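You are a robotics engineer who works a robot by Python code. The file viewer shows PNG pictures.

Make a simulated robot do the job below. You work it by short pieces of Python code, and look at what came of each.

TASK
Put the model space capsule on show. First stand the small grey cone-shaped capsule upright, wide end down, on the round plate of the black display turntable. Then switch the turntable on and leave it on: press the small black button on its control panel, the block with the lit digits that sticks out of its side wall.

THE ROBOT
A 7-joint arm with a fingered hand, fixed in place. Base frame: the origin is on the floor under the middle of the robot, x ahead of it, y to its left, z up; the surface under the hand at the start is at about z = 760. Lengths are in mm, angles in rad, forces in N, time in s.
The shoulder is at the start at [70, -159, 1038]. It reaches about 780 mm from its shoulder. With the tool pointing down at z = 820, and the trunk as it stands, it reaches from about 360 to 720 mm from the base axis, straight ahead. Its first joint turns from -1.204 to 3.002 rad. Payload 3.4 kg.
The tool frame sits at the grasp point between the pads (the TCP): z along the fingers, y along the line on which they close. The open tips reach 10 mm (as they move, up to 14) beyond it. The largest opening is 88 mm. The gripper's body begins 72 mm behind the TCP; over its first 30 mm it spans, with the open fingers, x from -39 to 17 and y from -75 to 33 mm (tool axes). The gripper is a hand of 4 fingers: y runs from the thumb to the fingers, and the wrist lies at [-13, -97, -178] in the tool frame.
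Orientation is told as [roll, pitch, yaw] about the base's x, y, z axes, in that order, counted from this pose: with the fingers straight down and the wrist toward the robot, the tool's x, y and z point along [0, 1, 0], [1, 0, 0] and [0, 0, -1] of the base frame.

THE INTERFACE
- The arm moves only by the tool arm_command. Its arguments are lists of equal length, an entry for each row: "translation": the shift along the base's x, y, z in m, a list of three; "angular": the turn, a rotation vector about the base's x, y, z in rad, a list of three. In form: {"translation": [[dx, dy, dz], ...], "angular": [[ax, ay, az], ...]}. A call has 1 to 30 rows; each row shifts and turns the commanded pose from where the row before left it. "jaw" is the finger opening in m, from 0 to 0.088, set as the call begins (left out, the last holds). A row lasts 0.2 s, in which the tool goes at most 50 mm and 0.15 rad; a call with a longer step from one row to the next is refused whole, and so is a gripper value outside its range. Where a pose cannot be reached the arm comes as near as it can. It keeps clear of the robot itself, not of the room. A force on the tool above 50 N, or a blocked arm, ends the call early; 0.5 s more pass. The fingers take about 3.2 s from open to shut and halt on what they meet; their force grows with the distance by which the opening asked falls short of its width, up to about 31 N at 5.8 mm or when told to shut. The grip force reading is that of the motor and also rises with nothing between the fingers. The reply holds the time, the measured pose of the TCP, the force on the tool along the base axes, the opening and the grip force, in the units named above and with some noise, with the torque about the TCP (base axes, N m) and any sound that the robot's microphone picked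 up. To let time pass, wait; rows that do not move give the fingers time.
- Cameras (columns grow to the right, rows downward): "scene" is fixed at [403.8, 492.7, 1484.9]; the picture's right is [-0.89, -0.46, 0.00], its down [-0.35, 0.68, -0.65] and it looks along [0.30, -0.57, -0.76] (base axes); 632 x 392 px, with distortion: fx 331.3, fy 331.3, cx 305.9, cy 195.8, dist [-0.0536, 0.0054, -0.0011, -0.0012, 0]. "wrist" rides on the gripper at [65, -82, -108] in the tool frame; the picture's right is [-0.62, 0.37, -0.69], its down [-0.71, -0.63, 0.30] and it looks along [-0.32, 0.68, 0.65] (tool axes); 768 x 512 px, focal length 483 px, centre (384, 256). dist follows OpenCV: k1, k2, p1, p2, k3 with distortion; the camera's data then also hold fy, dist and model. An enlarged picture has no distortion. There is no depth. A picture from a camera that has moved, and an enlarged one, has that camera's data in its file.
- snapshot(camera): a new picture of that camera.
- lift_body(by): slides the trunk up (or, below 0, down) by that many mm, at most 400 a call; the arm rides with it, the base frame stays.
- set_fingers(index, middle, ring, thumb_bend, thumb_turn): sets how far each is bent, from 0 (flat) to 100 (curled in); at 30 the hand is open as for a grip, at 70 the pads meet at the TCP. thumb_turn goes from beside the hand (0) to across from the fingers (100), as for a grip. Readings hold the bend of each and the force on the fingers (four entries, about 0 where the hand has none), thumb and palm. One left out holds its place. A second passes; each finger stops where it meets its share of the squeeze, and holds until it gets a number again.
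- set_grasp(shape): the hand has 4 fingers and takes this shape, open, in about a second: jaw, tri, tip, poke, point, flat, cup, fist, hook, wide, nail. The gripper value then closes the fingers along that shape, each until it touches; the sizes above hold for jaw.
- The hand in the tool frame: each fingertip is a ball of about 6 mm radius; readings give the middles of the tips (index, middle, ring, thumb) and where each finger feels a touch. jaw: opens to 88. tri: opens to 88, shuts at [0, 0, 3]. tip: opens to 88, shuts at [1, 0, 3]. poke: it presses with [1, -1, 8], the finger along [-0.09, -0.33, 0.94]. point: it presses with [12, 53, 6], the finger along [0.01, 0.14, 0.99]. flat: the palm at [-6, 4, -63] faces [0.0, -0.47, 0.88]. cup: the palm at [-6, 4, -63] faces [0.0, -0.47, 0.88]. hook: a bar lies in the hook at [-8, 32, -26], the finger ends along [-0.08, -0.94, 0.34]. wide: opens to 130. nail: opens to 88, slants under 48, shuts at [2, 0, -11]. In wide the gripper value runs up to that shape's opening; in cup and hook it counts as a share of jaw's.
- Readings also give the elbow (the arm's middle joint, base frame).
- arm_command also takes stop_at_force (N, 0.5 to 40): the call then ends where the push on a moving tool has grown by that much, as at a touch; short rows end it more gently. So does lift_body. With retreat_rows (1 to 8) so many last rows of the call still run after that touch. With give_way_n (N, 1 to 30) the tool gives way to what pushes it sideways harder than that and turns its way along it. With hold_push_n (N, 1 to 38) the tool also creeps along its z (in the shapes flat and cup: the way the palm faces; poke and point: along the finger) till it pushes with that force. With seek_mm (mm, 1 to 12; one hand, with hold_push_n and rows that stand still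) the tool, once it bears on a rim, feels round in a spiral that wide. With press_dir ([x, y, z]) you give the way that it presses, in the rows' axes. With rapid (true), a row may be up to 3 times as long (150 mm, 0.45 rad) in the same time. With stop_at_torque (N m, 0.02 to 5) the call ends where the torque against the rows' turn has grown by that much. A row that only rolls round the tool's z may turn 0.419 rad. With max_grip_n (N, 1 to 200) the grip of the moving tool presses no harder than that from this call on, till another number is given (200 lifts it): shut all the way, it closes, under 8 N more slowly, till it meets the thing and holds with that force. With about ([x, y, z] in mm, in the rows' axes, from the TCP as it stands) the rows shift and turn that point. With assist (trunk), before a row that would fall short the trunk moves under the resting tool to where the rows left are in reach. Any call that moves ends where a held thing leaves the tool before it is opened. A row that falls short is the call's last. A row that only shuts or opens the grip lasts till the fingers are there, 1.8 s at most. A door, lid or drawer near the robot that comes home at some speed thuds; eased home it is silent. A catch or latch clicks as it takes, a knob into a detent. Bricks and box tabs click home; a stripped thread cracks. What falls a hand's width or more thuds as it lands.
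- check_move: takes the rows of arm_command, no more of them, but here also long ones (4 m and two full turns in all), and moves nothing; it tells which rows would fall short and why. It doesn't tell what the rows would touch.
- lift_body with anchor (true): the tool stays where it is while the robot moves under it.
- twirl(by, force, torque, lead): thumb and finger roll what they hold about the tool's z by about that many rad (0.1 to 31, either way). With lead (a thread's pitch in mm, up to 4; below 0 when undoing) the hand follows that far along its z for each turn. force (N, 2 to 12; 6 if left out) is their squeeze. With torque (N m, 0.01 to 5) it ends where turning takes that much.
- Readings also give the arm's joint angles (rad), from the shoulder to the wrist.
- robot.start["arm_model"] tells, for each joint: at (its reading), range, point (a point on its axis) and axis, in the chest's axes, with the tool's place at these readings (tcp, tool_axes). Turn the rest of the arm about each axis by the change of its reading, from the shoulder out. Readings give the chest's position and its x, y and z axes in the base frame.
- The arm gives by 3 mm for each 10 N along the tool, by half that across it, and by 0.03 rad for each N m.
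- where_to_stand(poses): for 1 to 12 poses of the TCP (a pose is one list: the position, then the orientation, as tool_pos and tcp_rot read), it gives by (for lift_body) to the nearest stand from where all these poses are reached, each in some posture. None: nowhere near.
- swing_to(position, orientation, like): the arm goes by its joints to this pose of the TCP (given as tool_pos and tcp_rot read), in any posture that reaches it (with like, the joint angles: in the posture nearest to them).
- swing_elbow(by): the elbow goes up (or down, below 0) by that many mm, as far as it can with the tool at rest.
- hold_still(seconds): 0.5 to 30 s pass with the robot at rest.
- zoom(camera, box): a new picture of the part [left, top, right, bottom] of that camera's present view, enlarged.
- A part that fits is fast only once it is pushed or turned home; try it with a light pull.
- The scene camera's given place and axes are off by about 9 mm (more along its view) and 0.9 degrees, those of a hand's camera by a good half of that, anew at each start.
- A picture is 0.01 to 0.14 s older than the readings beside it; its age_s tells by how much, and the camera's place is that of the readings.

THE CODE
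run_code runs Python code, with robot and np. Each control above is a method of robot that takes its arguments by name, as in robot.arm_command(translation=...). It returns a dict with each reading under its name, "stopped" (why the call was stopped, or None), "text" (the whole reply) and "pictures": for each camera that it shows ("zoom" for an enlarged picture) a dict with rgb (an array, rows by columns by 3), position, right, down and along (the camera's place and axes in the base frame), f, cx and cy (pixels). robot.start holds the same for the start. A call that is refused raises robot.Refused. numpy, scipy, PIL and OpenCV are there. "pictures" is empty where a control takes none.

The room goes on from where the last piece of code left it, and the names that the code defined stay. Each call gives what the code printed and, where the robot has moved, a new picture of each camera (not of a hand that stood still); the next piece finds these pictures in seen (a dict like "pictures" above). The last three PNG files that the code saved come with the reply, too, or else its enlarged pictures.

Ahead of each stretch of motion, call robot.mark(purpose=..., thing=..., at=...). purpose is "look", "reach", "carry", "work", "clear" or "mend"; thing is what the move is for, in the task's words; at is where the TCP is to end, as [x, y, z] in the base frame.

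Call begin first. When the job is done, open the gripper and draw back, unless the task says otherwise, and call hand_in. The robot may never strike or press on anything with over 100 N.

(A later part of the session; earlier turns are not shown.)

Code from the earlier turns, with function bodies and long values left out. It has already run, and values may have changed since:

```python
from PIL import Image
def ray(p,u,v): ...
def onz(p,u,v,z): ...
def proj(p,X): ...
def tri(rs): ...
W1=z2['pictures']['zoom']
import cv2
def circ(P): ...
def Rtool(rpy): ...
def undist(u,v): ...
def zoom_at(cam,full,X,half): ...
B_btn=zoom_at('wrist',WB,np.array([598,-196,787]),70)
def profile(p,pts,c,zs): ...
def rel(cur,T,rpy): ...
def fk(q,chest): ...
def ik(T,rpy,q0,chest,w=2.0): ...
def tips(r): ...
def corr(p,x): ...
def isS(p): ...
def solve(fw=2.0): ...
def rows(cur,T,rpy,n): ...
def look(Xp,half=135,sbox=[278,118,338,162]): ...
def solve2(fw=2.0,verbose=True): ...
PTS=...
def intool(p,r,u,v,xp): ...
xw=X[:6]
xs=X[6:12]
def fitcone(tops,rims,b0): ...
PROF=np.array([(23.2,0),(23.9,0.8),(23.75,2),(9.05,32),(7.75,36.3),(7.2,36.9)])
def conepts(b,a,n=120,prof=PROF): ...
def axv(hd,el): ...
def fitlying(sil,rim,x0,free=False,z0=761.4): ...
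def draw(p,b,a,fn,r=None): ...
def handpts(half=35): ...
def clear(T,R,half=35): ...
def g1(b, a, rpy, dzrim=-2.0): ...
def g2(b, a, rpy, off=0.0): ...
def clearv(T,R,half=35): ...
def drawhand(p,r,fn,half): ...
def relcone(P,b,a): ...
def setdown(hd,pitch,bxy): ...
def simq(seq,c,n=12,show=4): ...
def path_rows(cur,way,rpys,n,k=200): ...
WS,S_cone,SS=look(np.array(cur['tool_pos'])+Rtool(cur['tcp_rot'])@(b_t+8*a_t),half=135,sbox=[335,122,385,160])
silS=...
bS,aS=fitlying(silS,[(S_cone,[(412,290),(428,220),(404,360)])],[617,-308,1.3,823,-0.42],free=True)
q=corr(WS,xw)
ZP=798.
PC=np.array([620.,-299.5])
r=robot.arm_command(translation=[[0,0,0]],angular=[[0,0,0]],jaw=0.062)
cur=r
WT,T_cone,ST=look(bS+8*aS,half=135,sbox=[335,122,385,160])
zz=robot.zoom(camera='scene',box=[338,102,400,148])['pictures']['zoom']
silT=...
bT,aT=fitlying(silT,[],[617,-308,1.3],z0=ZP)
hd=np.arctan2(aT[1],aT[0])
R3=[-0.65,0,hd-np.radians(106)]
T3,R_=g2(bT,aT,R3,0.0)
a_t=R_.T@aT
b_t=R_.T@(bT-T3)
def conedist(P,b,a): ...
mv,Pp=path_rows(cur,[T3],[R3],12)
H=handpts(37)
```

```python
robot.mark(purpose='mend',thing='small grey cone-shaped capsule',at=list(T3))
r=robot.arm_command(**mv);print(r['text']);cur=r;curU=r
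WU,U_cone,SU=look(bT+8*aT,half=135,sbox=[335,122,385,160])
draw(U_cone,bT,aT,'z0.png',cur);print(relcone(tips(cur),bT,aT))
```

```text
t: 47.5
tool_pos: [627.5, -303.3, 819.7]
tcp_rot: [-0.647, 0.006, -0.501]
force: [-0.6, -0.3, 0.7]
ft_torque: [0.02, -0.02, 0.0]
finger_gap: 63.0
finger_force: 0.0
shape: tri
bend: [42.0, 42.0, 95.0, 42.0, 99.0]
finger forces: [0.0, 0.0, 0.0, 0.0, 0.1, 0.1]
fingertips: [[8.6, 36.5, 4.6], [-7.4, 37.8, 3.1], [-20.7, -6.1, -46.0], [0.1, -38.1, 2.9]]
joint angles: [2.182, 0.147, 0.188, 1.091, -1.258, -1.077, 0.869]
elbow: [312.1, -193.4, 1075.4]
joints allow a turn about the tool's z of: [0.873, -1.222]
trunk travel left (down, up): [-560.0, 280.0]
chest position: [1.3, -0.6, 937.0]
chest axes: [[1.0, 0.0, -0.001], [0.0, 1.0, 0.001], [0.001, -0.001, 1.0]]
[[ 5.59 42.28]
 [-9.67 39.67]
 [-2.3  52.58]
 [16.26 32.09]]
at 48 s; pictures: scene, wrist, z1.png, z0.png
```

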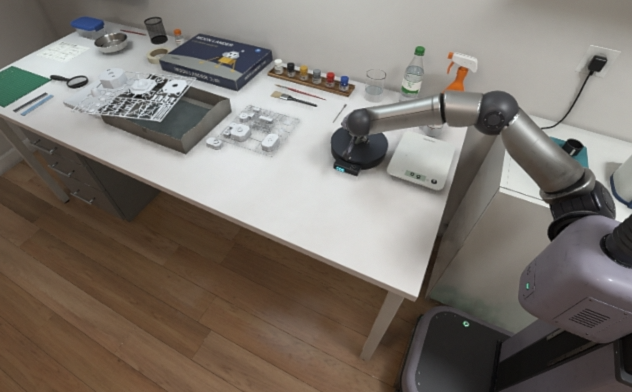

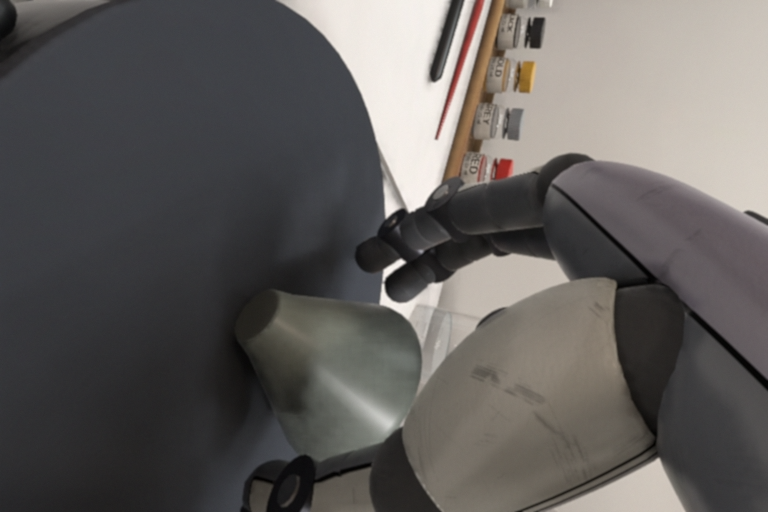

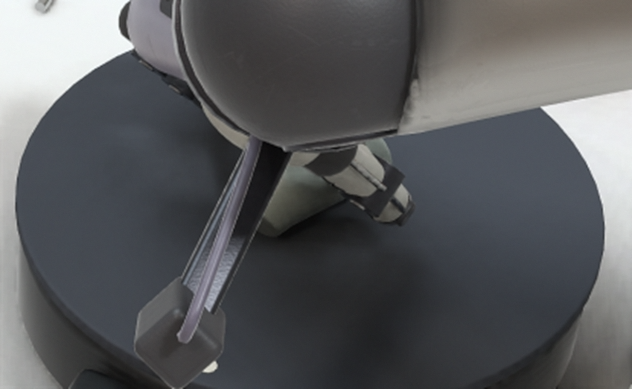

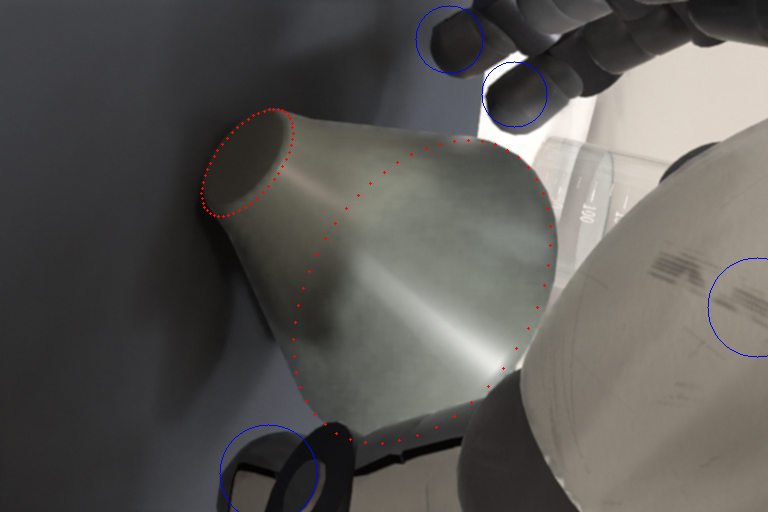

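```python
d=-4.0*Rtool(cur['tcp_rot'])[:,1]/1000;d[2]=0
robot.mark(purpose='mend',thing='small grey cone-shaped capsule',at=list(np.array(cur['tool_pos'])+d*1000))
r=robot.arm_command(translation=[list(d*.6),list(d*.4)]+[[0,0,0]]*9,angular=[[0,0,0]]*11,jaw=0.0,max_grip_n=6);print(r['text']);cur=r;curV=r
WV,V_cone,SV=look(bT+8*aT,half=135,sbox=[335,122,385,160])
draw(V_cone,bT,aT,'z2.png',cur);print(relcone(tips(cur),bT,aT))
```

```text
t: 50.3
tool_pos: [623.2, -301.7, 819.7]
tcp_rot: [-0.647, 0.008, -0.5]
force: [0.3, -0.4, -0.7]
mean force: [0.04, -0.07, 0.17]
ft_torque: [0.01, 0.02, 0.02]
finger_gap: 26.3
finger_force: 4.5
shape: tri
bend: [54.0, 69.0, 98.0, 55.0, 100.0]
finger forces: [3.0, 2.1, 0.1, 0.0, 4.6, 0.0]
fingertips: [[8.1, 24.0, 2.7], [-7.7, 7.4, 4.7], [-21.7, -6.5, -50.3], [0.1, -25.5, 3.5]]
touch: [[5.3, 21.2, 2.5], [-3.6, 5.9, 3.3], -, [-0.5, -21.1, 2.9]]
joint angles: [2.196, 0.143, 0.185, 1.117, -1.258, -1.075, 0.881]
elbow: [311.5, -193.6, 1077.1]
joints allow a turn about the tool's z of: [0.873, -1.222]
trunk travel left (down, up): [-560.0, 280.0]
chest position: [1.4, -0.6, 937.0]
chest axes: [[1.0, 0.0, -0.001], [0.0, 1.0, 0.001], [0.001, -0.001, 1.0]]
[[ 9.16 25.52]
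 [-2.17  5.5 ]
 [-1.82 57.21]
 [13.55 24.47]]
at 50 s; pictures: scene, wrist, z0.png, z1.png, z2.png
```

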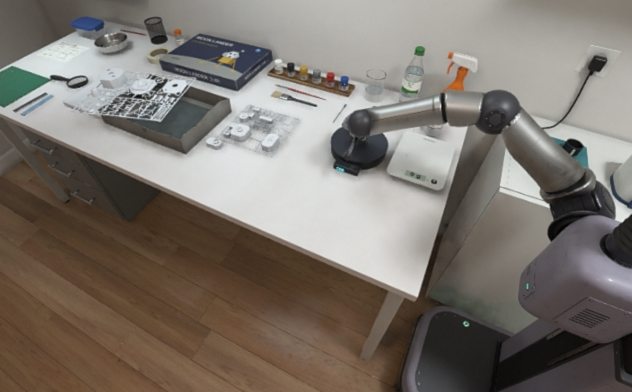

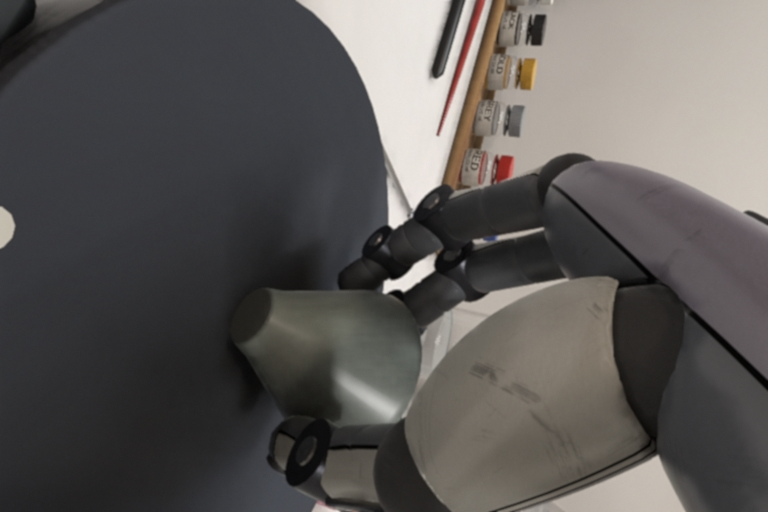

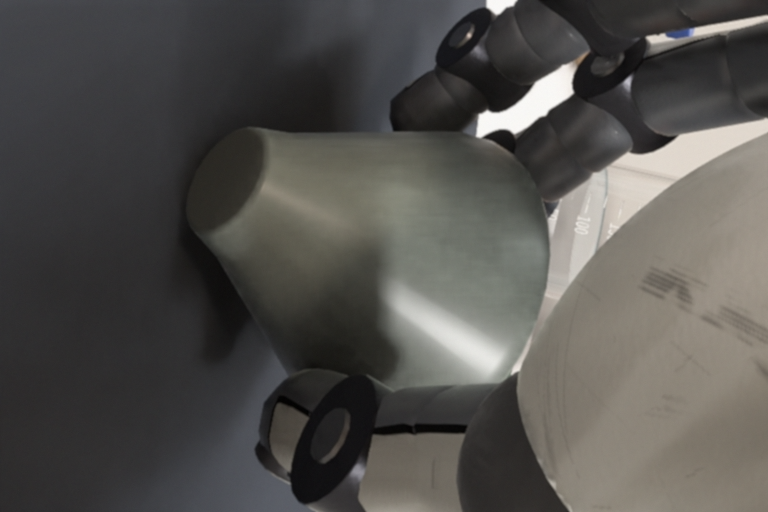

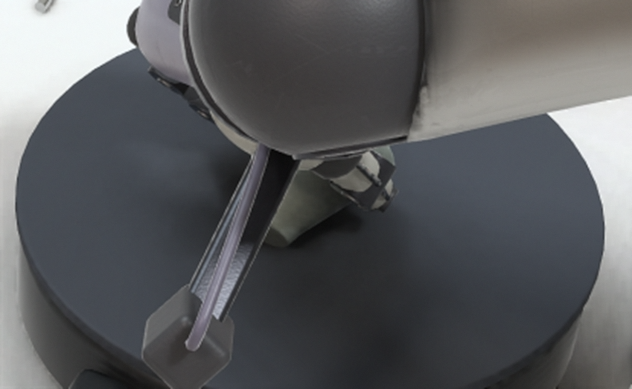

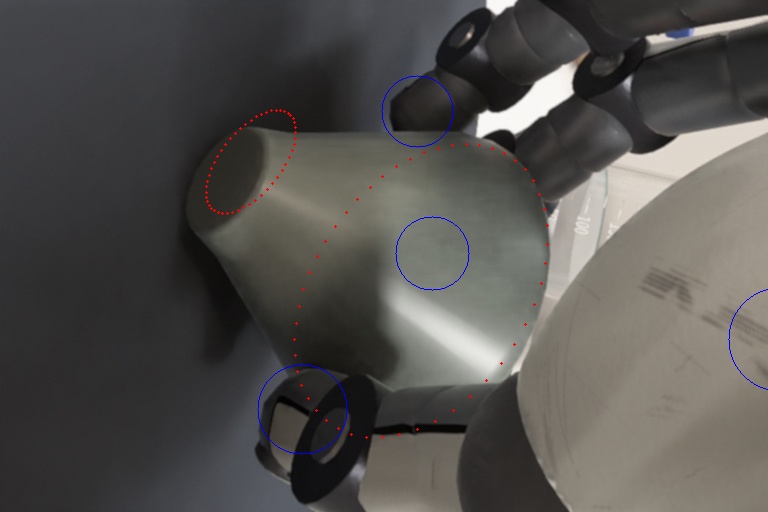

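```python
silV=[(V_cone,[(186,205),(200,162),(248,127),(199,237),(370,132),(470,135),(520,166),(545,215),(549,270),(530,345),(250,305),(280,358)]),(SV,[(281,246),(310,228),(335,211)])]
bV,aV=fitlying(silV,[],[620,-308,1.45,821,-0.42],free=True)
bV2,aV2=fitlying(silV,[],[620,-308,1.45],z0=ZP)
RV=Rtool(cur['tcp_rot'])
tcV=np.array(cur['tool_pos'])+np.array([[5.3,21.2,2.5],[-3.6,5.9,3.3],[-0.5,-21.1,2.9]])@RV.T
print('touch dist',conedist(tcV,bV,aV),conedist(tcV,bV2,aV2))
a_t=RV.T@aV2;b_t=RV.T@(bV2-cur['tool_pos']);print(a_t,b_t)
for R4 in ([1.0,0,-0.8],[1.0,-0.1,-0.8],[1.05,-0.08,-0.8],[1.1,-0.05,-0.8],[1.1,-0.12,-0.8],[0.95,-0.05,-0.8]):
    R=Rtool(R4);C=conepts(R@b_t,R@a_t);piv=C[C[:,2].argmin()];T4=np.r_[PC,ZP-piv[2]]
    print(R4,T4,'tilt',np.degrees(np.arccos((R@a_t)[2])).round(1),'mid low',(T4+R@[-7.7,7.4,4.7])[2]-6-ZP,clear(T4,R,40))
```

```text
base [ 620.02 -305.47  822.36] axis [ 0.12  0.89 -0.44] heading 82.2 low 799.5 rms 0.48
base [ 620.73 -308.21  820.37] axis [ 0.1   0.9  -0.42] heading 83.4 low 798.0 rms 0.78
touch dist [ 1.08  0.84 -1.47] [-0.02 -0.52  0.31]
[ 0.93 -0.34 -0.17] [-5.91  0.95  3.62]
[1.0, 0, -0.8] [ 620.   -299.5   816.38] tilt 29.6 mid low 3.3576310675987315 plate 4 [-8. 40.  4.] panel 51 table 42 [-8. 40.  4.]
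[1.0, -0.1, -0.8] [ 620.   -299.5   817.68] tilt 33.7 mid low 5.443864096442894 plate 7 [  0. -41.   2.] panel 50 table 45 [  0. -41.   2.]
[1.05, -0.08, -0.8] [ 620.   -299.5   816.79] tilt 31.0 mid low 4.3906718112050385 plate 6 [-22.  14. -27.] panel 50 table 44 [-22.  14. -27.]
[1.1, -0.05, -0.8] [ 620.   -299.5   815.72] tilt 27.9 mid low 3.108939294643733 plate 3 [-22.  14. -27.] panel 50 table 41 [-22.  14. -27.]
[1.1, -0.12, -0.8] [ 620.   -299.5   816.79] tilt 31.3 mid low 4.749696213330594 plate 5 [-22.  14. -27.] panel 49 table 43 [-22.  14. -27.]
[0.95, -0.05, -0.8] [ 620.  -299.5  817.7] tilt 33.6 mid low 5.083486213506944 plate 8 [-8. 40.  4.] panel 51 table 46 [-8. 40.  4.]
at 50 s; pictures: none, as the robot has not moved
```

```python
R4=[1.03,-0.02,-0.8];R=Rtool(R4);C=conepts(R@b_t,R@a_t);piv=C[C[:,2].argmin()]
u=(R@b_t-piv)[:2];u/=np.linalg.norm(u)
T4=np.r_[PC-piv[:2]-23.6*u,ZP-piv[2]];print(T4)
c0=np.array(cur['tool_pos'])
mv,Pp=path_rows(cur,[c0+[0,0,8],np.r_[(c0[:2]+T4[:2])/2,834],T4+[0,0,5]],[[-0.58,0,-0.51],[0.2,-0.01,-0.65],R4],24)
for k in Pp[::2]:
    R=Rtool(k[3:]);print(k,'cone',(conepts(k[:3]+R@b_t,R@a_t)[:,2].min()-ZP).round(1),np.array(clearv(k[:3],R,25)).round())
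print(np.linalg.norm(mv['angular'],axis=1).max())
ck=robot.check_move(**mv)['text'];print(ck)
if ck.startswith('every') and np.linalg.norm(mv['angular'],axis=1).max()<0.15:
    robot.mark(purpose='carry',thing='small grey cone-shaped capsule',at=list(T4))
    r=robot.arm_command(**mv);print(r['text']);cur=r;curW=r
    WW,W_cone,SW=look(np.array(cur['tool_pos']),half=135,sbox=[335,122,385,160])
    R=Rtool(cur['tcp_rot']);draw(SW,np.array(cur['tool_pos'])+R@b_t,R@a_t,'z2.png',cur)
```

```text
[ 619.2  -295.42  816.21]
[ 623.2  -301.7   819.7    -0.65    0.01   -0.5 ] cone -0.0 [ 8. 65. 46.]
[ 623.2  -301.7   823.89   -0.62    0.     -0.5 ] cone 3.8 [13. 68. 51.]
[ 623.19 -301.68  828.58   -0.54   -0.     -0.52] cone 7.4 [18. 72. 56.]
[ 623.   -301.38  830.71   -0.4    -0.     -0.54] cone 8.1 [21. 74. 59.]
[ 622.54 -300.66  832.53   -0.23   -0.01   -0.57] cone 8.5 [24. 75. 62.]
[ 621.88 -299.62  833.64   -0.03   -0.01   -0.61] cone 8.6 [26. 73. 64.]
[ 621.23 -298.61  834.      0.19   -0.01   -0.65] cone 9.1 [25. 72. 63.]
[ 620.72 -297.8   833.17    0.4    -0.01   -0.69] cone 9.4 [23. 70. 61.]
[ 620.24 -297.05  830.81    0.59   -0.01   -0.72] cone 8.9 [20. 67. 58.]
[ 619.82 -296.4   827.64    0.77   -0.02   -0.75] cone 7.8 [16. 64. 54.]
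[ 619.49 -295.88  824.48    0.91   -0.02   -0.78] cone 6.5 [13. 61. 51.]
[ 619.28 -295.54  822.11    1.     -0.02   -0.79] cone 5.4 [10. 60. 48.]
[ 619.2  -295.42  821.21    1.03   -0.02   -0.8 ] cone 5.0 [ 9. 59. 47.]
0.1082913075291467
every row is in reach
fingertips at the last pose, as now bent (base frame): [[639.0, -308.0, 828.0], [623.0, -301.0, 814.0], [575.0, -328.0, 830.0], [602.0, -275.0, 820.0]]
t: 55.5
tool_pos: [616.3, -295.5, 821.2]
tcp_rot: [1.029, -0.019, -0.801]
force: [-0.4, 0.1, -0.2]
ft_torque: [-0.02, 0.02, 0.0]
finger_gap: 26.1
finger_force: 4.4
shape: tri
bend: [54.0, 68.0, 100.0, 55.0, 100.0]
finger forces: [3.0, 1.9, 0.1, 0.0, 4.2, 0.0]
fingertips: [[8.1, 24.0, 2.7], [-7.7, 7.4, 4.7], [-20.5, -4.9, -52.3], [0.1, -25.5, 3.5]]
touch: [[5.3, 21.0, 2.6], [-2.7, 5.8, 2.5], -, [-0.2, -21.5, 2.9]]
joint angles: [2.447, 0.3, -0.339, 1.775, -0.789, 0.649, 1.67]
elbow: [260.7, -249.9, 1122.2]
joints allow a turn about the tool's z of: [2.443, -2.443]
trunk travel left (down, up): [-560.0, 280.0]
chest position: [0.2, -0.9, 936.9]
chest axes: [[1.0, 0.0, -0.0007], [0.0, 1.0, 0.0015], [0.0007, -0.0015, 1.0]]
at 56 s; pictures: scene, wrist, z0.png, z1.png, z2.png
```

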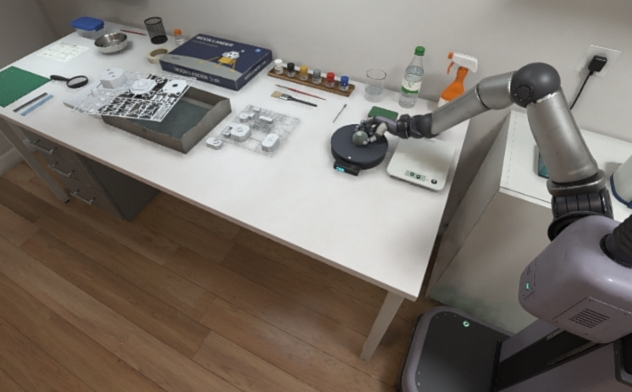

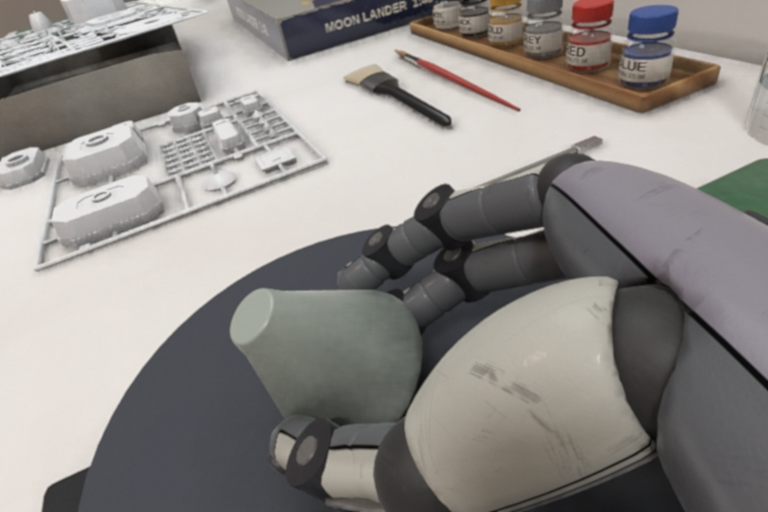

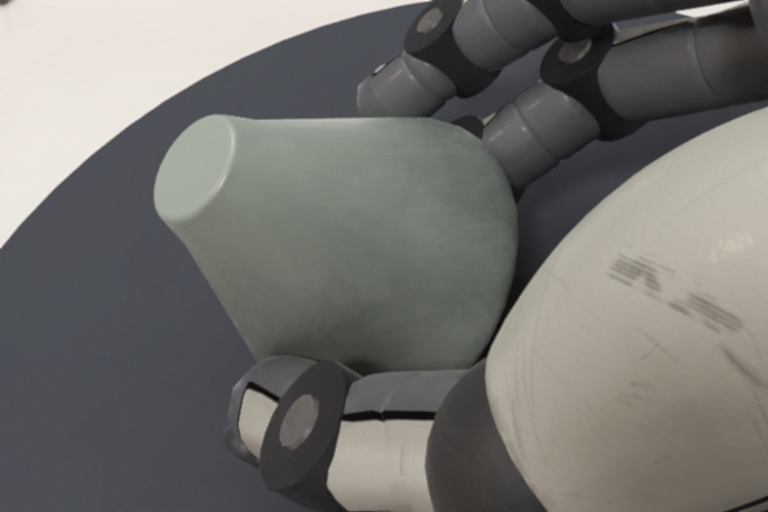

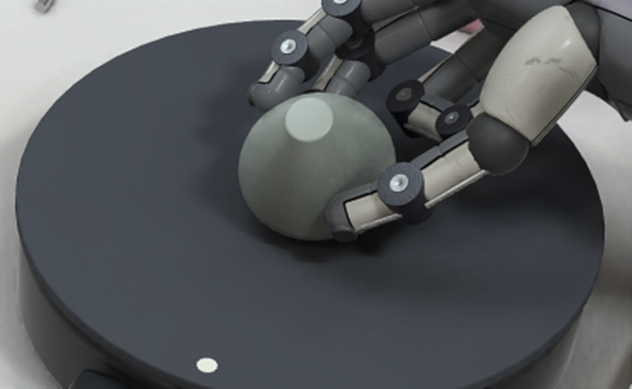

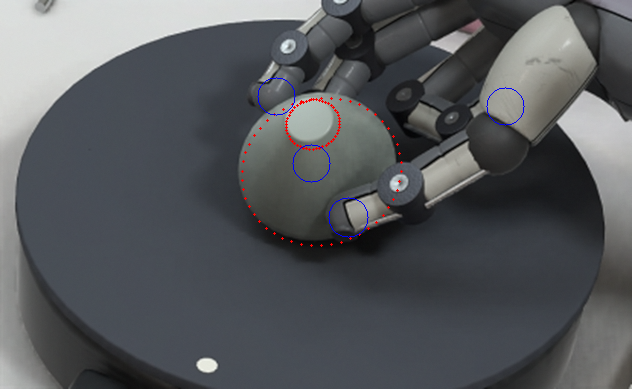

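```python
robot.mark(purpose='carry',thing='small grey cone-shaped capsule',at=list(T4))
dz=[1.5,1.5,1.0,0.8,0.8,0.8,0.8,0.6];dx=[1,1,0,0,0,0,0,0]
r=robot.arm_command(translation=[[a/1000,0,-k/1000] for a,k in zip(dx,dz)],angular=[[0,0,0]]*len(dz),stop_at_force=1.5);print(r['text']);cur=r;curX=r
WX,X_cone,SX=look(np.array(cur['tool_pos']),half=135,sbox=[335,122,385,160])
```

```text
t: 57.5
tool_pos: [619.8, -294.7, 815.5]
tcp_rot: [1.029, -0.019, -0.801]
force: [-0.1, 0.4, -1.1]
ft_torque: [-0.01, 0.01, 0.0]
finger_gap: 26.1
finger_force: 4.5
shape: tri
bend: [54.0, 68.0, 100.0, 55.0, 100.0]
finger forces: [3.2, 2.1, 0.0, 0.0, 4.2, 0.0]
fingertips: [[6.5, 25.0, 3.3], [-7.7, 7.4, 4.7], [-20.5, -4.9, -52.3], [1.5, -26.2, 2.3]]
touch: [[5.4, 20.7, 2.7], [-2.5, 5.8, 2.9], -, [0.8, -20.7, 3.3]]
joint angles: [2.423, 0.305, -0.33, 1.758, -0.78, 0.654, 1.662]
elbow: [264.0, -251.5, 1118.6]
joints allow a turn about the tool's z of: [2.443, -2.269]
trunk travel left (down, up): [-560.0, 280.0]
chest position: [0.2, -0.8, 936.9]
chest axes: [[1.0, 0.0, -0.0007], [0.0, 1.0, 0.0014], [0.0007, -0.0014, 1.0]]
at 58 s; pictures: scene, wrist, z0.png, z1.png
```

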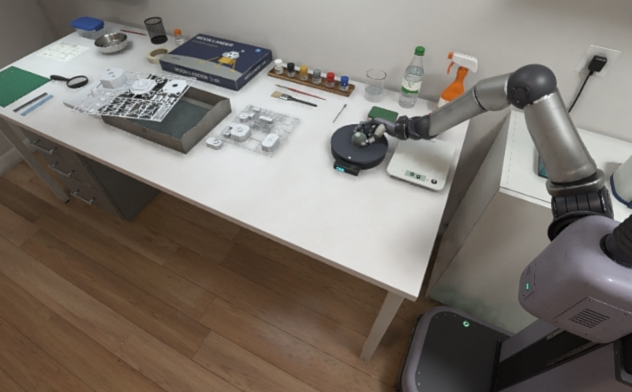

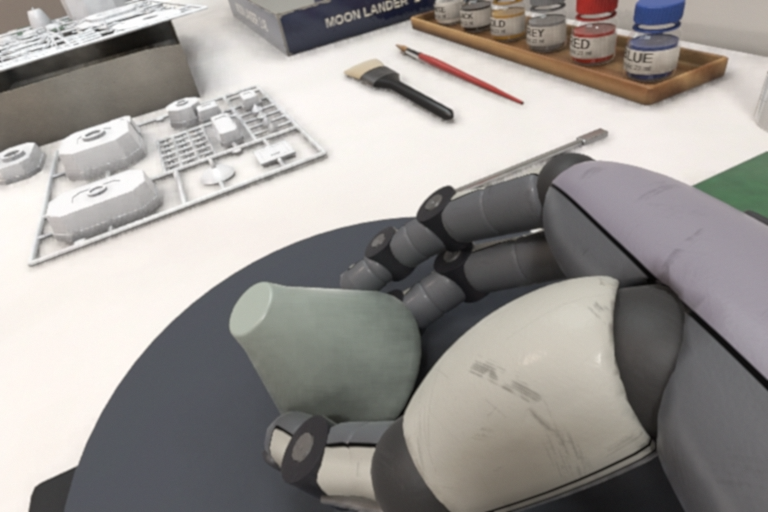

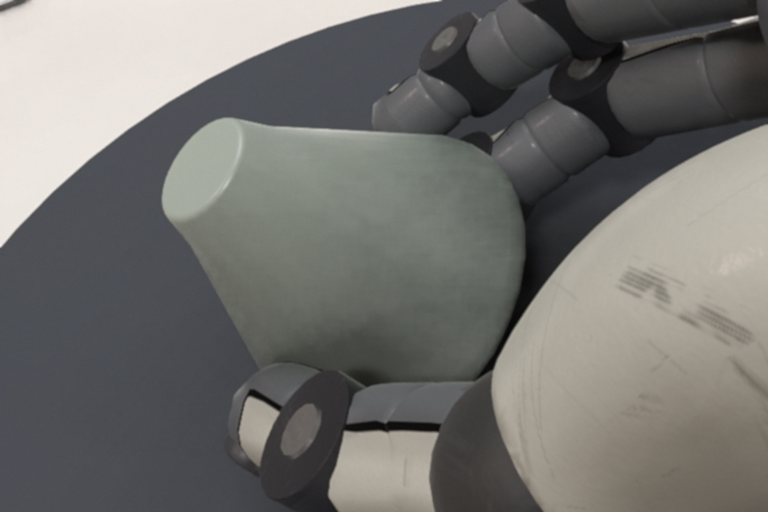

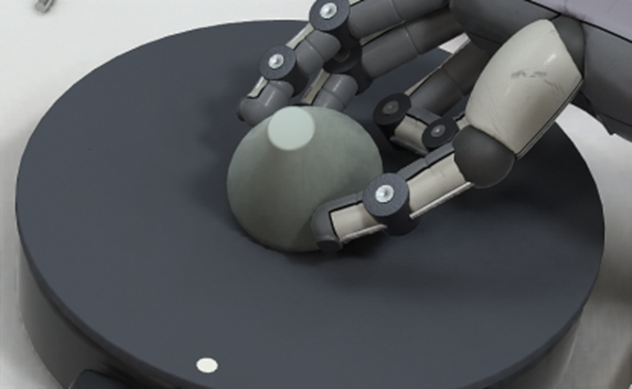

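```python
robot.mark(purpose='clear',thing='small grey cone-shaped capsule',at=list(cur['tool_pos']))
r=robot.arm_command(translation=[[0,0,0]]*5,angular=[[0,0,0]]*5,jaw=0.078);print(r['text']);cur=r;curY=r
WY,Y_cone,SY=look(np.array(cur['tool_pos']),half=150,sbox=[335,122,385,160])
```

```text
t: 59.7
tool_pos: [619.9, -294.8, 815.4]
tcp_rot: [1.029, -0.019, -0.801]
force: [0.3, -0.2, -0.4]
mean force: [-0.11, -0.14, -0.2]
ft_torque: [0.01, 0.01, -0.03]
finger_gap: 75.7
finger_force: 0.1
shape: tri
bend: [34.0, 35.0, 95.0, 36.0, 98.0]
finger forces: [0.0, 0.0, 0.0, 0.0, 0.0, 0.0]
fingertips: [[7.7, 44.5, 3.4], [-6.4, 44.5, 2.7], [-21.3, -5.9, -46.5], [0.6, -44.6, 2.8]]
joint angles: [2.421, 0.305, -0.33, 1.758, -0.78, 0.654, 1.663]
elbow: [264.0, -251.5, 1118.6]
joints allow a turn about the tool's z of: [2.443, -2.269]
trunk travel left (down, up): [-560.0, 280.0]
chest position: [0.2, -0.8, 936.9]
chest axes: [[1.0, 0.0, -0.0007], [0.0, 1.0, 0.0013], [0.0007, -0.0013, 1.0]]
at 60 s; pictures: scene, wrist, z0.png, z1.png
```

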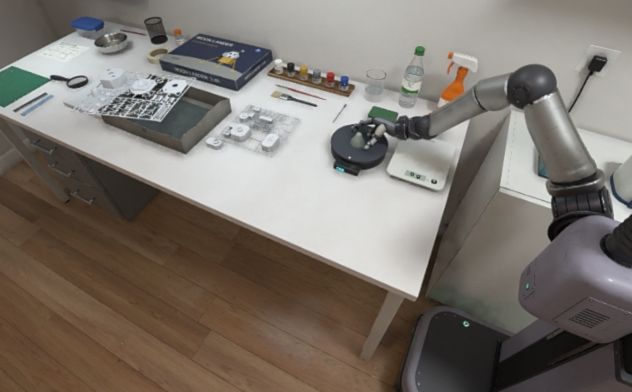

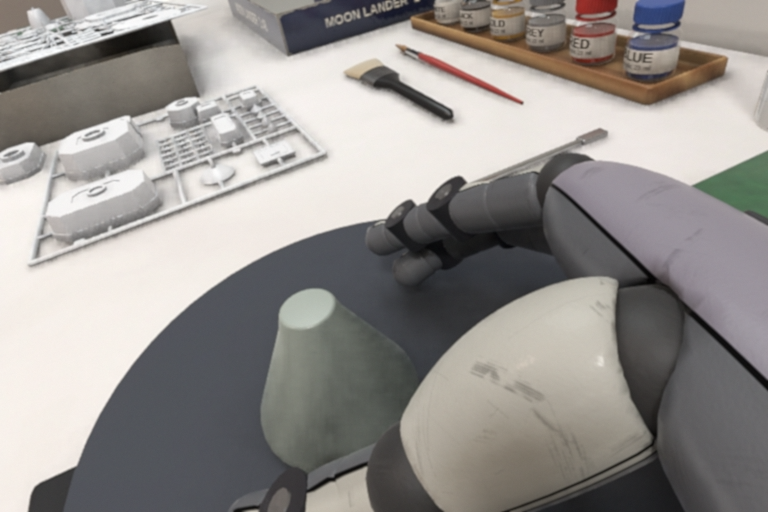

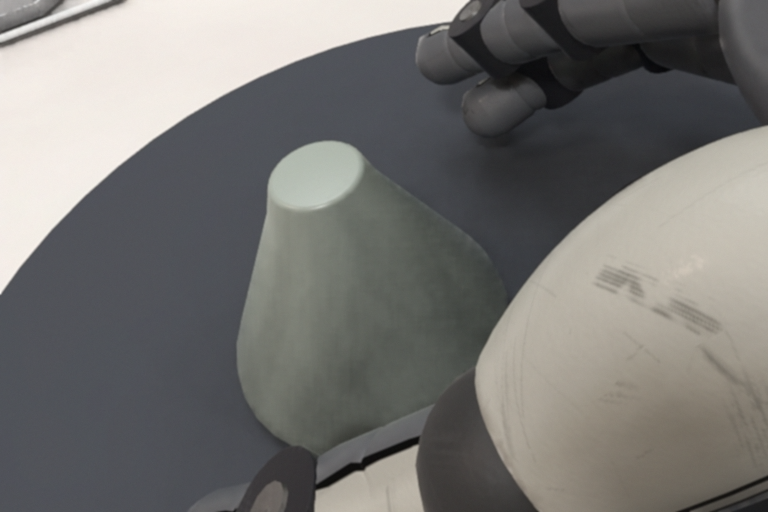

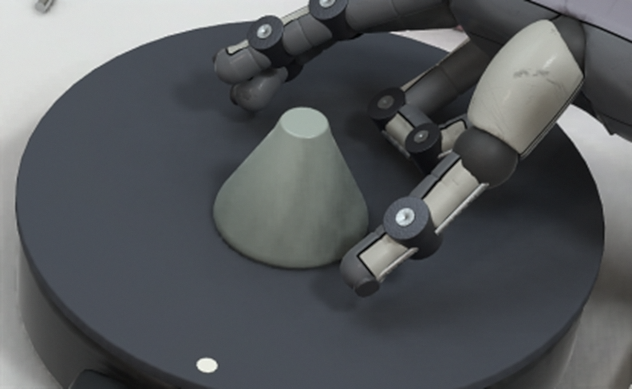

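```python
topY,e=tri([ray(corr(SY,xs),304,123),ray(corr(Y_cone,xw),316,176)]);print(topY,e,np.linalg.norm(topY[:2]-PC))
bY=np.r_[topY[:2],ZP];aY=np.array([0,0,1.])
BTN=PTS['btn'].copy();print(BTN)
for R5 in ([-0.1,-0.3,0.0],[-0.1,-0.3,-0.25],[-0.1,-0.25,0.2]):
    R=Rtool(R5);fd=R@[-0.09,-0.33,0.94];T5=BTN-R@[1,-1,8]
    PRE5=T5+[0,8,62]
    print(R5,'finger',fd,T5,clear(PRE5,R,44))
    c0=np.array(cur['tool_pos'])
    simq([(c0+[-14,-8,45],[0.9,-0.03,-0.72]),(PRE5,R5),(T5,R5)],cur,12,4)
```

```text
[ 622.34 -289.55  835.48] [0.7, 0.7] 10.221553096741335
[ 600.16 -198.31  785.63]
[-0.1, -0.3, 0.0] finger [-0.04 -0.18 -0.98] [ 598.73 -198.5   793.62] plate 47 [  0. -45.   2.] panel 53 table 73 [  0. -45.   2.]
    [ 2.48  0.31 -0.35  1.76 -0.89  0.6   1.71] 0.0 [ 253. -253. 1129.]
    [ 2.54  0.32 -0.35  1.76 -1.02  0.53  1.78] 0.0 [ 241. -255. 1139.]
    [ 2.6   0.33 -0.36  1.75 -1.16  0.48  1.87] 0.0 [ 228. -257. 1148.]

    [ 2.6   0.15 -0.35  1.73 -1.48  0.4   1.96] 0.0 [ 235. -210. 1159.]
    [ 2.61 -0.03 -0.31  1.76 -1.49  0.31  1.76] 0.0 [ 234. -158. 1166.]
    [ 2.59 -0.37 -0.38  1.85 -1.07  0.38  1.32] 0.0 [ 232.  -66. 1148.]

    [ 2.52 -0.4  -0.41  1.87 -0.95  0.43  1.23] 0.0 [ 243.  -59. 1136.]
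    [ 2.47 -0.4  -0.42  1.87 -0.83  0.45  1.13] 0.0 [ 254.  -59. 1126.]
    [ 2.41 -0.4  -0.43  1.87 -0.73  0.48  1.04] 0.0 [ 264.  -59. 1115.]

[-0.1, -0.3, -0.25] finger [-0.09 -0.17 -0.98] [ 598.73 -198.14  793.62] plate 53 [  0. -45.   2.] panel 53 table 73 [  0. -45.   2.]
    [ 2.48  0.31 -0.35  1.76 -0.89  0.6   1.71] 0.0 [ 253. -253. 1129.]
    [ 2.54  0.32 -0.35  1.76 -1.02  0.53  1.78] 0.0 [ 241. -255. 1139.]
    [ 2.6   0.33 -0.36  1.75 -1.16  0.48  1.87] 0.0 [ 228. -257. 1148.]

    [ 2.62  0.13 -0.33  1.76 -1.35  0.32  1.89] 0.0 [ 232. -204. 1163.]
    [ 2.62 -0.1  -0.3   1.79 -1.38  0.19  1.83] 0.0 [ 232. -137. 1166.]
    [ 2.61 -0.4  -0.28  1.83 -0.99  0.08  1.43] 0.2 [ 226.  -56. 1148.]

    [ 2.56 -0.4  -0.29  1.84 -0.5   0.11  0.95] 0.0 [ 236.  -56. 1141.]
    [ 2.51 -0.4  -0.3   1.85 -0.27  0.16  0.74] 0.0 [ 246.  -56. 1132.]
    [ 2.46 -0.4  -0.3   1.85 -0.15  0.21  0.64] 0.0 [ 256.  -56. 1122.]

[-0.1, -0.25, 0.2] finger [-0.05 -0.2  -0.98] [ 599.19 -198.7   793.68] plate 45 [  0. -45.   2.] panel 55 table 75 [  0. -45.   2.]
    [ 2.48  0.31 -0.35  1.76 -0.89  0.6   1.71] 0.0 [ 253. -253. 1129.]
    [ 2.54  0.32 -0.35  1.76 -1.02  0.53  1.78] 0.0 [ 241. -255. 1139.]
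    [ 2.6   0.33 -0.36  1.75 -1.16  0.48  1.87] 0.0 [ 228. -257. 1148.]

    [ 2.57  0.15 -0.38  1.68 -1.59  0.49  2.04] 0.0 [ 241. -210. 1155.]
    [ 2.58  0.   -0.35  1.69 -1.7   0.45  1.86] 0.0 [ 241. -168. 1160.]
    [ 2.63 -0.09 -0.24  1.79 -1.41  0.33  1.27] 0.0 [ 230. -140. 1168.]

    [ 2.58 -0.1  -0.26  1.8  -1.25  0.37  1.12] 0.0 [ 241. -136. 1159.]
    [ 2.52 -0.13 -0.29  1.81 -1.12  0.42  1.02] 0.0 [ 253. -130. 1149.]
    [ 2.46 -0.15 -0.32  1.81 -1.02  0.47  0.94] 0.0 [ 265. -124. 1137.]
at 60 s; pictures: none, as the robot has not moved
```

```python
R5=[-0.05,-0.25,0.2];R=Rtool(R5);T5=BTN-R@[1,-1,8];PRE5=T5+[0,5,42]
mv,Pp=path_rows(cur,[c0+[-12,-7,42],np.array([602,-262,872.]),PRE5],[[0.92,-0.03,-0.73],[0.5,-0.11,-0.3],R5],20)
H=handpts(44);dmin=[]
for k in Pp:
    R=Rtool(k[3:]);d=conedist(k[:3]+H[:,:3]@R.T,bY,aY)-H[:,3];dmin.append(d.min());print(k,d.min().round(1),np.array(clearv(k[:3],R,44)).round())
am_=np.linalg.norm(mv['angular'],axis=1).max();ck=robot.check_move(**mv)['text'];print(am_,ck)
if ck.startswith('every') and am_<0.15 and min(dmin)>8:
    robot.mark(purpose='reach',thing='small black button on the control panel',at=list(T5))
    r=robot.arm_command(**mv);print(r['stopped'])
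    r=robot.set_grasp(shape='poke');print(r['text']);cur=r;curZ=r
    WZ,Z_btn,SZ=look(BTN+[0,0,20],half=135,sbox=[325,135,390,182])
```

```text
[ 619.9  -294.8   815.4     1.03   -0.02   -0.8 ] 13.9 [ 4. 44. 42.]
[ 619.17 -295.45  818.      1.02   -0.02   -0.8 ] 16.0 [ 7. 46. 45.]
[ 617.04 -297.16  825.59    1.01   -0.02   -0.79] 21.3 [14. 52. 52.]
[ 613.78 -299.33  837.3     0.99   -0.02   -0.78] 27.9 [26. 62. 64.]
[ 610.12 -301.18  850.23    0.96   -0.03   -0.76] 33.9 [39. 73. 77.]
[ 607.63 -301.75  858.12    0.91   -0.03   -0.72] 36.1 [47. 80. 85.]
[ 606.09 -299.39  862.32    0.85   -0.04   -0.67] 35.2 [52. 83. 90.]
[ 604.76 -293.46  866.08    0.78   -0.05   -0.6 ] 32.5 [57. 84. 95.]
[ 603.68 -284.6   869.1     0.7    -0.07   -0.51] 29.7 [59. 84. 97.]
[ 602.82 -274.12  871.12    0.61   -0.09   -0.41] 29.5 [60. 83. 98.]
[ 602.12 -263.82  871.98    0.52   -0.11   -0.32] 32.0 [60. 81. 98.]
[ 601.49 -254.56  871.38    0.43   -0.13   -0.23] 35.7 [59. 78. 97.]
[ 600.9  -245.12  869.      0.35   -0.14   -0.16] 40.6 [55. 74. 93.]
[ 600.38 -235.68  865.12    0.27   -0.16   -0.08] 46.7 [50. 68. 88.]
[ 599.96 -226.5   860.16    0.19   -0.18   -0.01] 50.7 [45. 62. 83.]
[ 599.65 -217.88  854.6     0.13   -0.2     0.05] 53.9 [39. 56. 76.]
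[ 599.45 -210.13  848.94    0.07   -0.22    0.1 ] 57.8 [35. 50. 70.]
[ 599.34 -203.56  843.74    0.02   -0.23    0.14] 61.8 [31. 45. 64.]
[ 599.29 -198.49  839.49   -0.02   -0.24    0.17] 65.4 [28. 40. 59.]
[ 599.28 -195.24  836.67   -0.04   -0.25    0.19] 67.9 [27. 38. 56.]
[ 599.28 -194.1   835.66   -0.05   -0.25    0.2 ] 68.8 [27. 37. 55.]
0.1292028705092798 every row is in reach
fingertips at the last pose, as now bent (base frame): [[641.0, -178.0, 842.0], [644.0, -193.0, 843.0], [586.0, -217.0, 879.0], [557.0, -203.0, 821.0]]
None
t: 65.7
tool_pos: [599.2, -194.6, 836.3]
tcp_rot: [-0.044, -0.257, 0.199]
force: [0.3, -0.2, 0.6]
ft_torque: [-0.02, -0.04, -0.01]
finger_gap: 0.0
finger_force: 0.1
shape: poke
bend: [68.0, 89.0, 91.0, 100.0, 93.0]
finger forces: [0.1, 0.0, 0.0, 0.1, 0.1, 0.0]
fingertips: [[1.4, 4.4, 4.5], [-7.9, -2.9, -34.3], [-20.6, -6.0, -40.8], [9.7, 1.4, -32.0]]
joint angles: [2.618, 0.117, -0.12, 1.791, -1.337, 0.225, 1.042]
elbow: [232.6, -194.3, 1162.8]
trunk travel left (down, up): [-560.0, 280.0]
chest position: [0.1, -0.5, 936.9]
chest axes: [[1.0, 0.0, -0.0006], [0.0, 1.0, 0.001], [0.0006, -0.001, 1.0]]
at 66 s; pictures: scene, wrist, z0.png, z1.png
```

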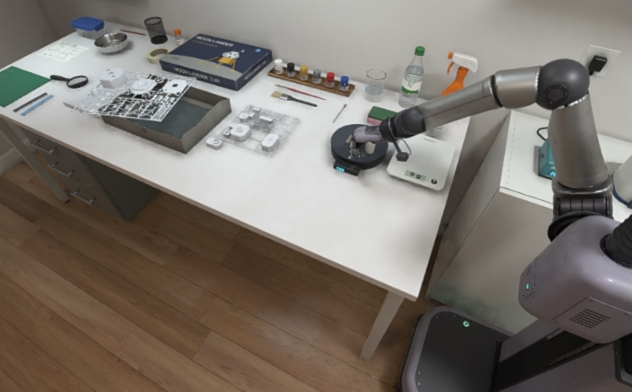

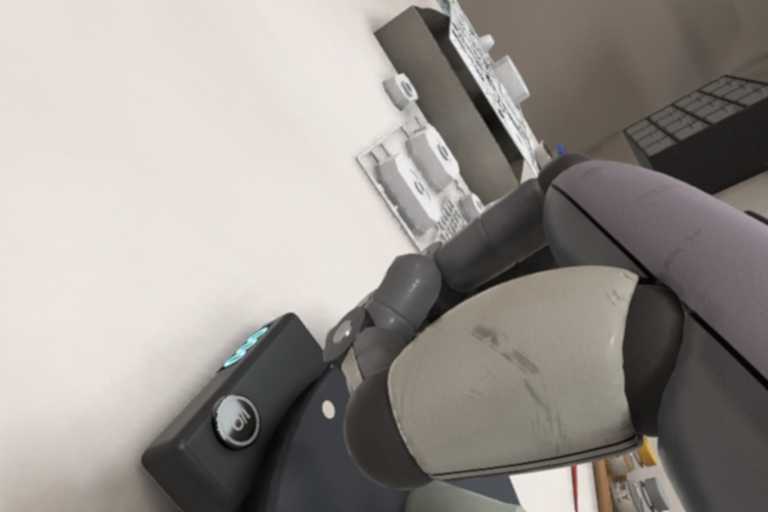

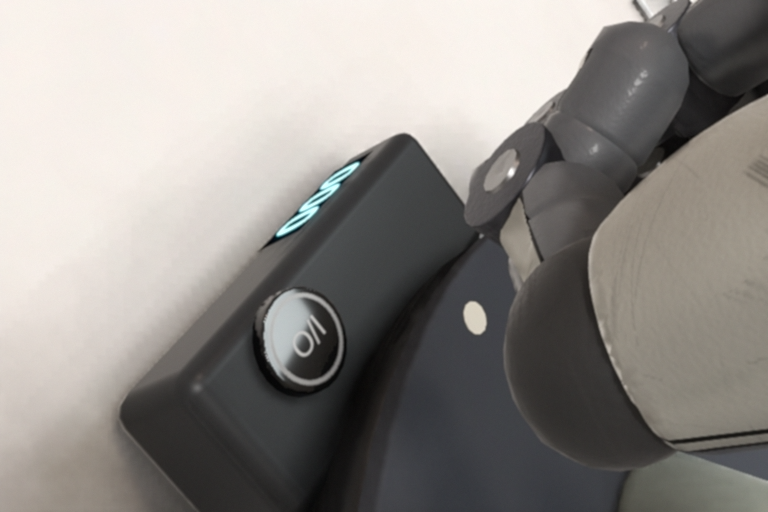

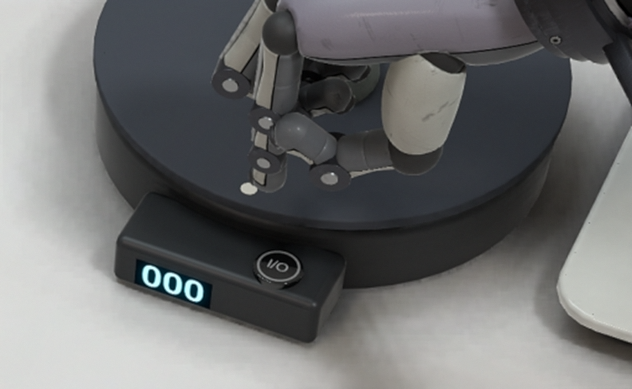

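```python
rs=[ray(corr(Z_btn,xw),307,338),ray(corr(SZ,xs),279,266),ray(corr(W1,xw),317,264),ray(corr(B_btn,xw),313,241)]
B2,e=tri(rs);print(B2,e,tri(rs[:2]))
for z in (784,785,786):print(onz(corr(Z_btn,xw),307,338,z),onz(corr(SZ,xs),279,266,z))
print('tip',tips(cur)[0],proj(corr(SZ,xs),tips(cur)[0]))
R=Rtool(R5);print(R@[1.4,4.4,4.5],R@[1,-1,8])
draw(SZ,bY,aY,'z0.png',cur)
for k in ([0,0,0],):
    T=np.r_[B2[:2]+[0,1],B2[2]+6-2]-R@[1.4,4.4,4.5];print(T)
    for P,rad in (([1.4,4.4,4.5],6),([2.5,9,-7],9),([4,16,-27],9),([-8,18,-25],9),([-8,-2,-24],8),([-21,14,-27],9),([-21,-5,-30],8),([8,-16,-19],9),([0,-33,-28],12)):
        Pw=T+R@np.array(P,float);dr=np.linalg.norm(Pw[:2]-PC)-91;dz=Pw[2]-ZP
        print(P,Pw.round(),round((np.hypot(dr,dz) if dr>0 and dz>0 else max(dr,dz))-rad,1))
```

```text
[ 599.95 -198.27  786.14] [0.6, 0.1, 0.3, 0.3] (array([ 599.85, -197.89,  786.77]), [0.3, 0.3])
[ 602.37 -199.11  784.  ] [ 600.42 -200.27  784.  ]
[ 601.57 -198.74  785.  ] [ 600.14 -199.29  785.  ]
[ 600.77 -198.37  786.  ] [ 599.86 -198.32  786.  ]
tip [ 604.27 -192.35  833.01] [[274.33 176.72]]
[ 5.05  2.22 -3.33] [ 0.88  0.79 -8.04]
[ 594.9  -199.49  793.47]
[1.4, 4.4, 4.5] [ 600. -197.  790.] 7.2
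[2.5, 9, -7] [ 601. -195.  802.] 6.5
[4, 16, -27] [ 603. -192.  823.] 21.8
[-8, 18, -25] [ 607. -204.  823.] 16.1
[-8, -2, -24] [ 588. -208.  817.] 11.5
[-21, 14, -27] [ 605. -217.  824.] 17.1
[-21, -5, -30] [ 587. -221.  822.] 16.3
[8, -16, -19] [ 573. -195.  808.] 16.5
[0, -33, -28] [ 557. -206.  812.] 14.4
at 66 s; pictures: z0.png
```

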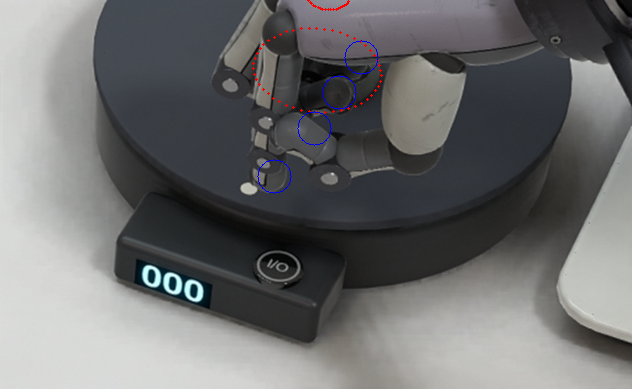

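```python
T5=np.array([595.5,-199.8,795.])
mv=rows(cur,T5+[0,0,4],R5,5)
t0=np.sum(mv['translation'],axis=0);a0=np.sum(mv['angular'],axis=0)
wz=np.array([.15,.28,.28,.19,.10]);wx=np.array([.3,.35,.25,.1,0])
tr=[[t0[0]*a,t0[1]*a,t0[2]*b] for a,b in zip(wx,wz)]+[[0,0,-0.001]]*11+[[0,0,0.005],[0,0.001,0.012],[0,0.003,0.015],[0,0.003,0.010]]
an=[list(a0*a) for a in wx]+[[0,0,0]]*15
ck=robot.check_move(translation=tr,angular=an)['text'];print(ck)
if ck.startswith('every'):
    robot.mark(purpose='work',thing='small black button on the control panel',at=list(T5))
    r=robot.arm_command(translation=tr,angular=an,stop_at_force=6,retreat_rows=4);print(r['text']);cur=r
    W1_,a_,b_=look(BTN+[0,0,20],half=135,sbox=[325,135,390,182])
```

```text
every row is in reach
fingertips at the last pose, as now bent (base frame): [[600.0, -191.0, 825.0], [586.0, -201.0, 862.0], [584.0, -214.0, 867.0], [587.0, -184.0, 859.0]]
t: 71.2
tool_pos: [596.1, -191.4, 828.6]
tcp_rot: [-0.051, -0.251, 0.202]
force: [0.2, 0.0, -0.7]
ft_torque: [0.0, 0.0, 0.0]
finger_gap: 0.0
finger_force: 0.0
shape: poke
bend: [71.0, 93.0, 95.0, 100.0, 100.0]
finger forces: [0.1, 0.0, 0.1, 0.0, 0.1, 0.1]
fingertips: [[2.1, -0.3, 3.4], [-8.9, -3.5, -39.5], [-20.6, -5.5, -45.7], [5.3, -2.3, -34.6]]
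joint angles: [2.611, 0.093, -0.131, 1.81, -1.237, 0.243, 0.958]
elbow: [238.6, -189.3, 1164.7]
joints allow a turn about the tool's z of: [0.524, -2.269]
a touch in row 17; it went on from row 18
trunk travel left (down, up): [-560.0, 280.0]
chest position: [-0.0, -0.5, 936.9]
chest axes: [[1.0, 0.0, -0.0005], [0.0, 1.0, 0.0011], [0.0005, -0.0011, 1.0]]
heard: click
at 72 s; pictures: scene, wrist, z0.png, z1.png
```

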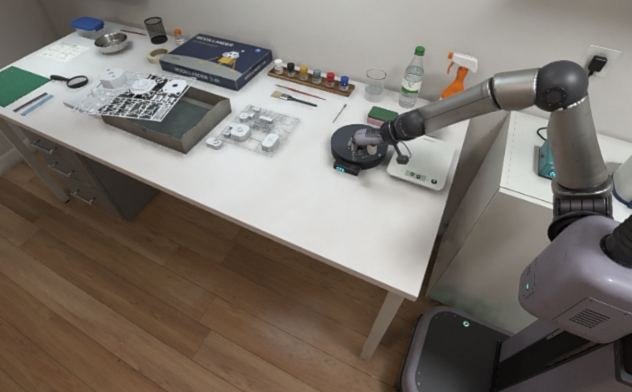

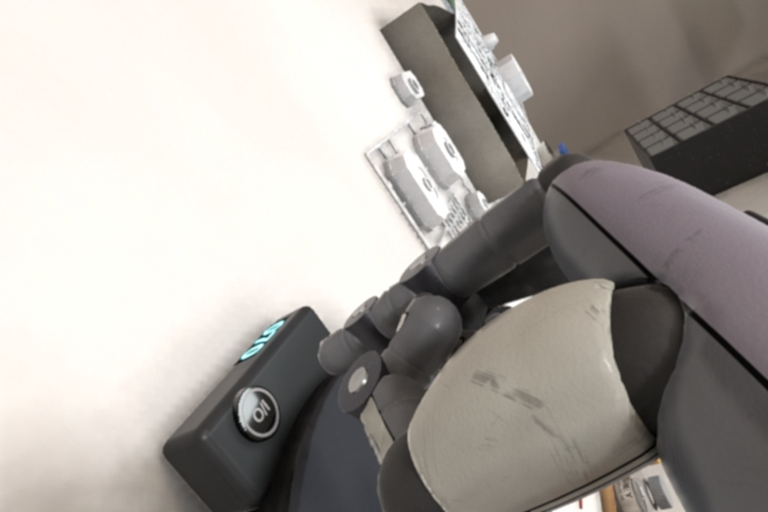

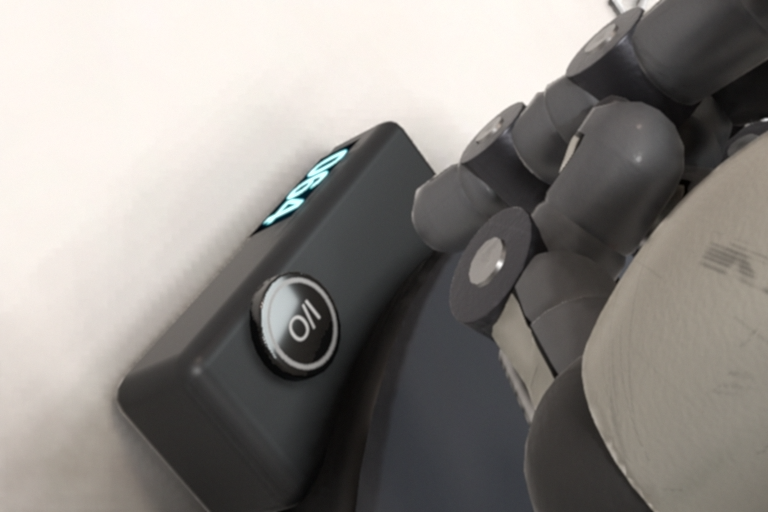

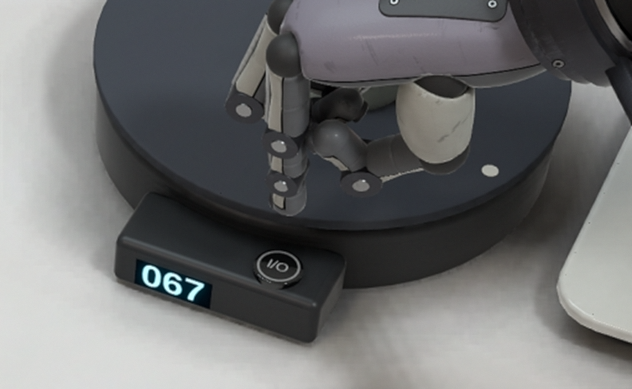

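```python
E=np.array([530,-215,940.]);RE=[0,-0.1,0.2]
mv=rows(cur,E,RE,8)
ck=robot.check_move(**mv)['text'];print(ck)
if ck.startswith('every'):
    robot.mark(purpose='clear',thing='black display turntable',at=list(E))
    r=robot.arm_command(**mv);print(r['stopped'])
    r=robot.set_grasp(shape='jaw');print(r['text']);cur=r
    f1=robot.zoom(camera='scene',box=[285,105,405,190])['pictures']['zoom']
    r=robot.hold_still(seconds=3)
    f2=robot.zoom(camera='scene',box=[285,105,405,190])['pictures']['zoom']
    Image.fromarray(f1['rgb']).save('z0.png');Image.fromarray(f2['rgb']).save('z1.png')
```

```text
every row is in reach
fingertips at the last pose, as now bent (base frame): [[530.0, -215.0, 936.0], [525.0, -226.0, 978.0], [524.0, -239.0, 984.0], [524.0, -213.0, 973.0]]
None
t: 78.7
tool_pos: [529.9, -215.3, 939.9]
tcp_rot: [-0.006, -0.094, 0.198]
force: [-0.1, -0.3, 0.3]
ft_torque: [0.03, 0.0, 0.01]
finger_gap: 79.2
finger_force: 0.1
shape: jaw
bend: [34.0, 36.0, 37.0, 34.0, 98.0]
finger forces: [0.0, 0.0, 0.0, 0.1, 0.0, 0.1]
fingertips: [[2.2, 44.1, 4.4], [-9.1, 43.7, 2.6], [-22.4, 41.7, 1.8], [0.2, -47.5, 1.7]]
joint angles: [2.85, -0.199, -0.454, 1.799, -2.077, 0.717, 1.962]
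elbow: [174.1, -118.8, 1193.6]
trunk travel left (down, up): [-560.0, 280.0]
chest position: [-0.0, -0.0, 937.2]
chest axes: [[1.0, 0.0, -0.0004], [0.0, 1.0, 0.0009], [0.0004, -0.0009, 1.0]]
at 82 s; pictures: scene, wrist, z0.png, z1.png
```

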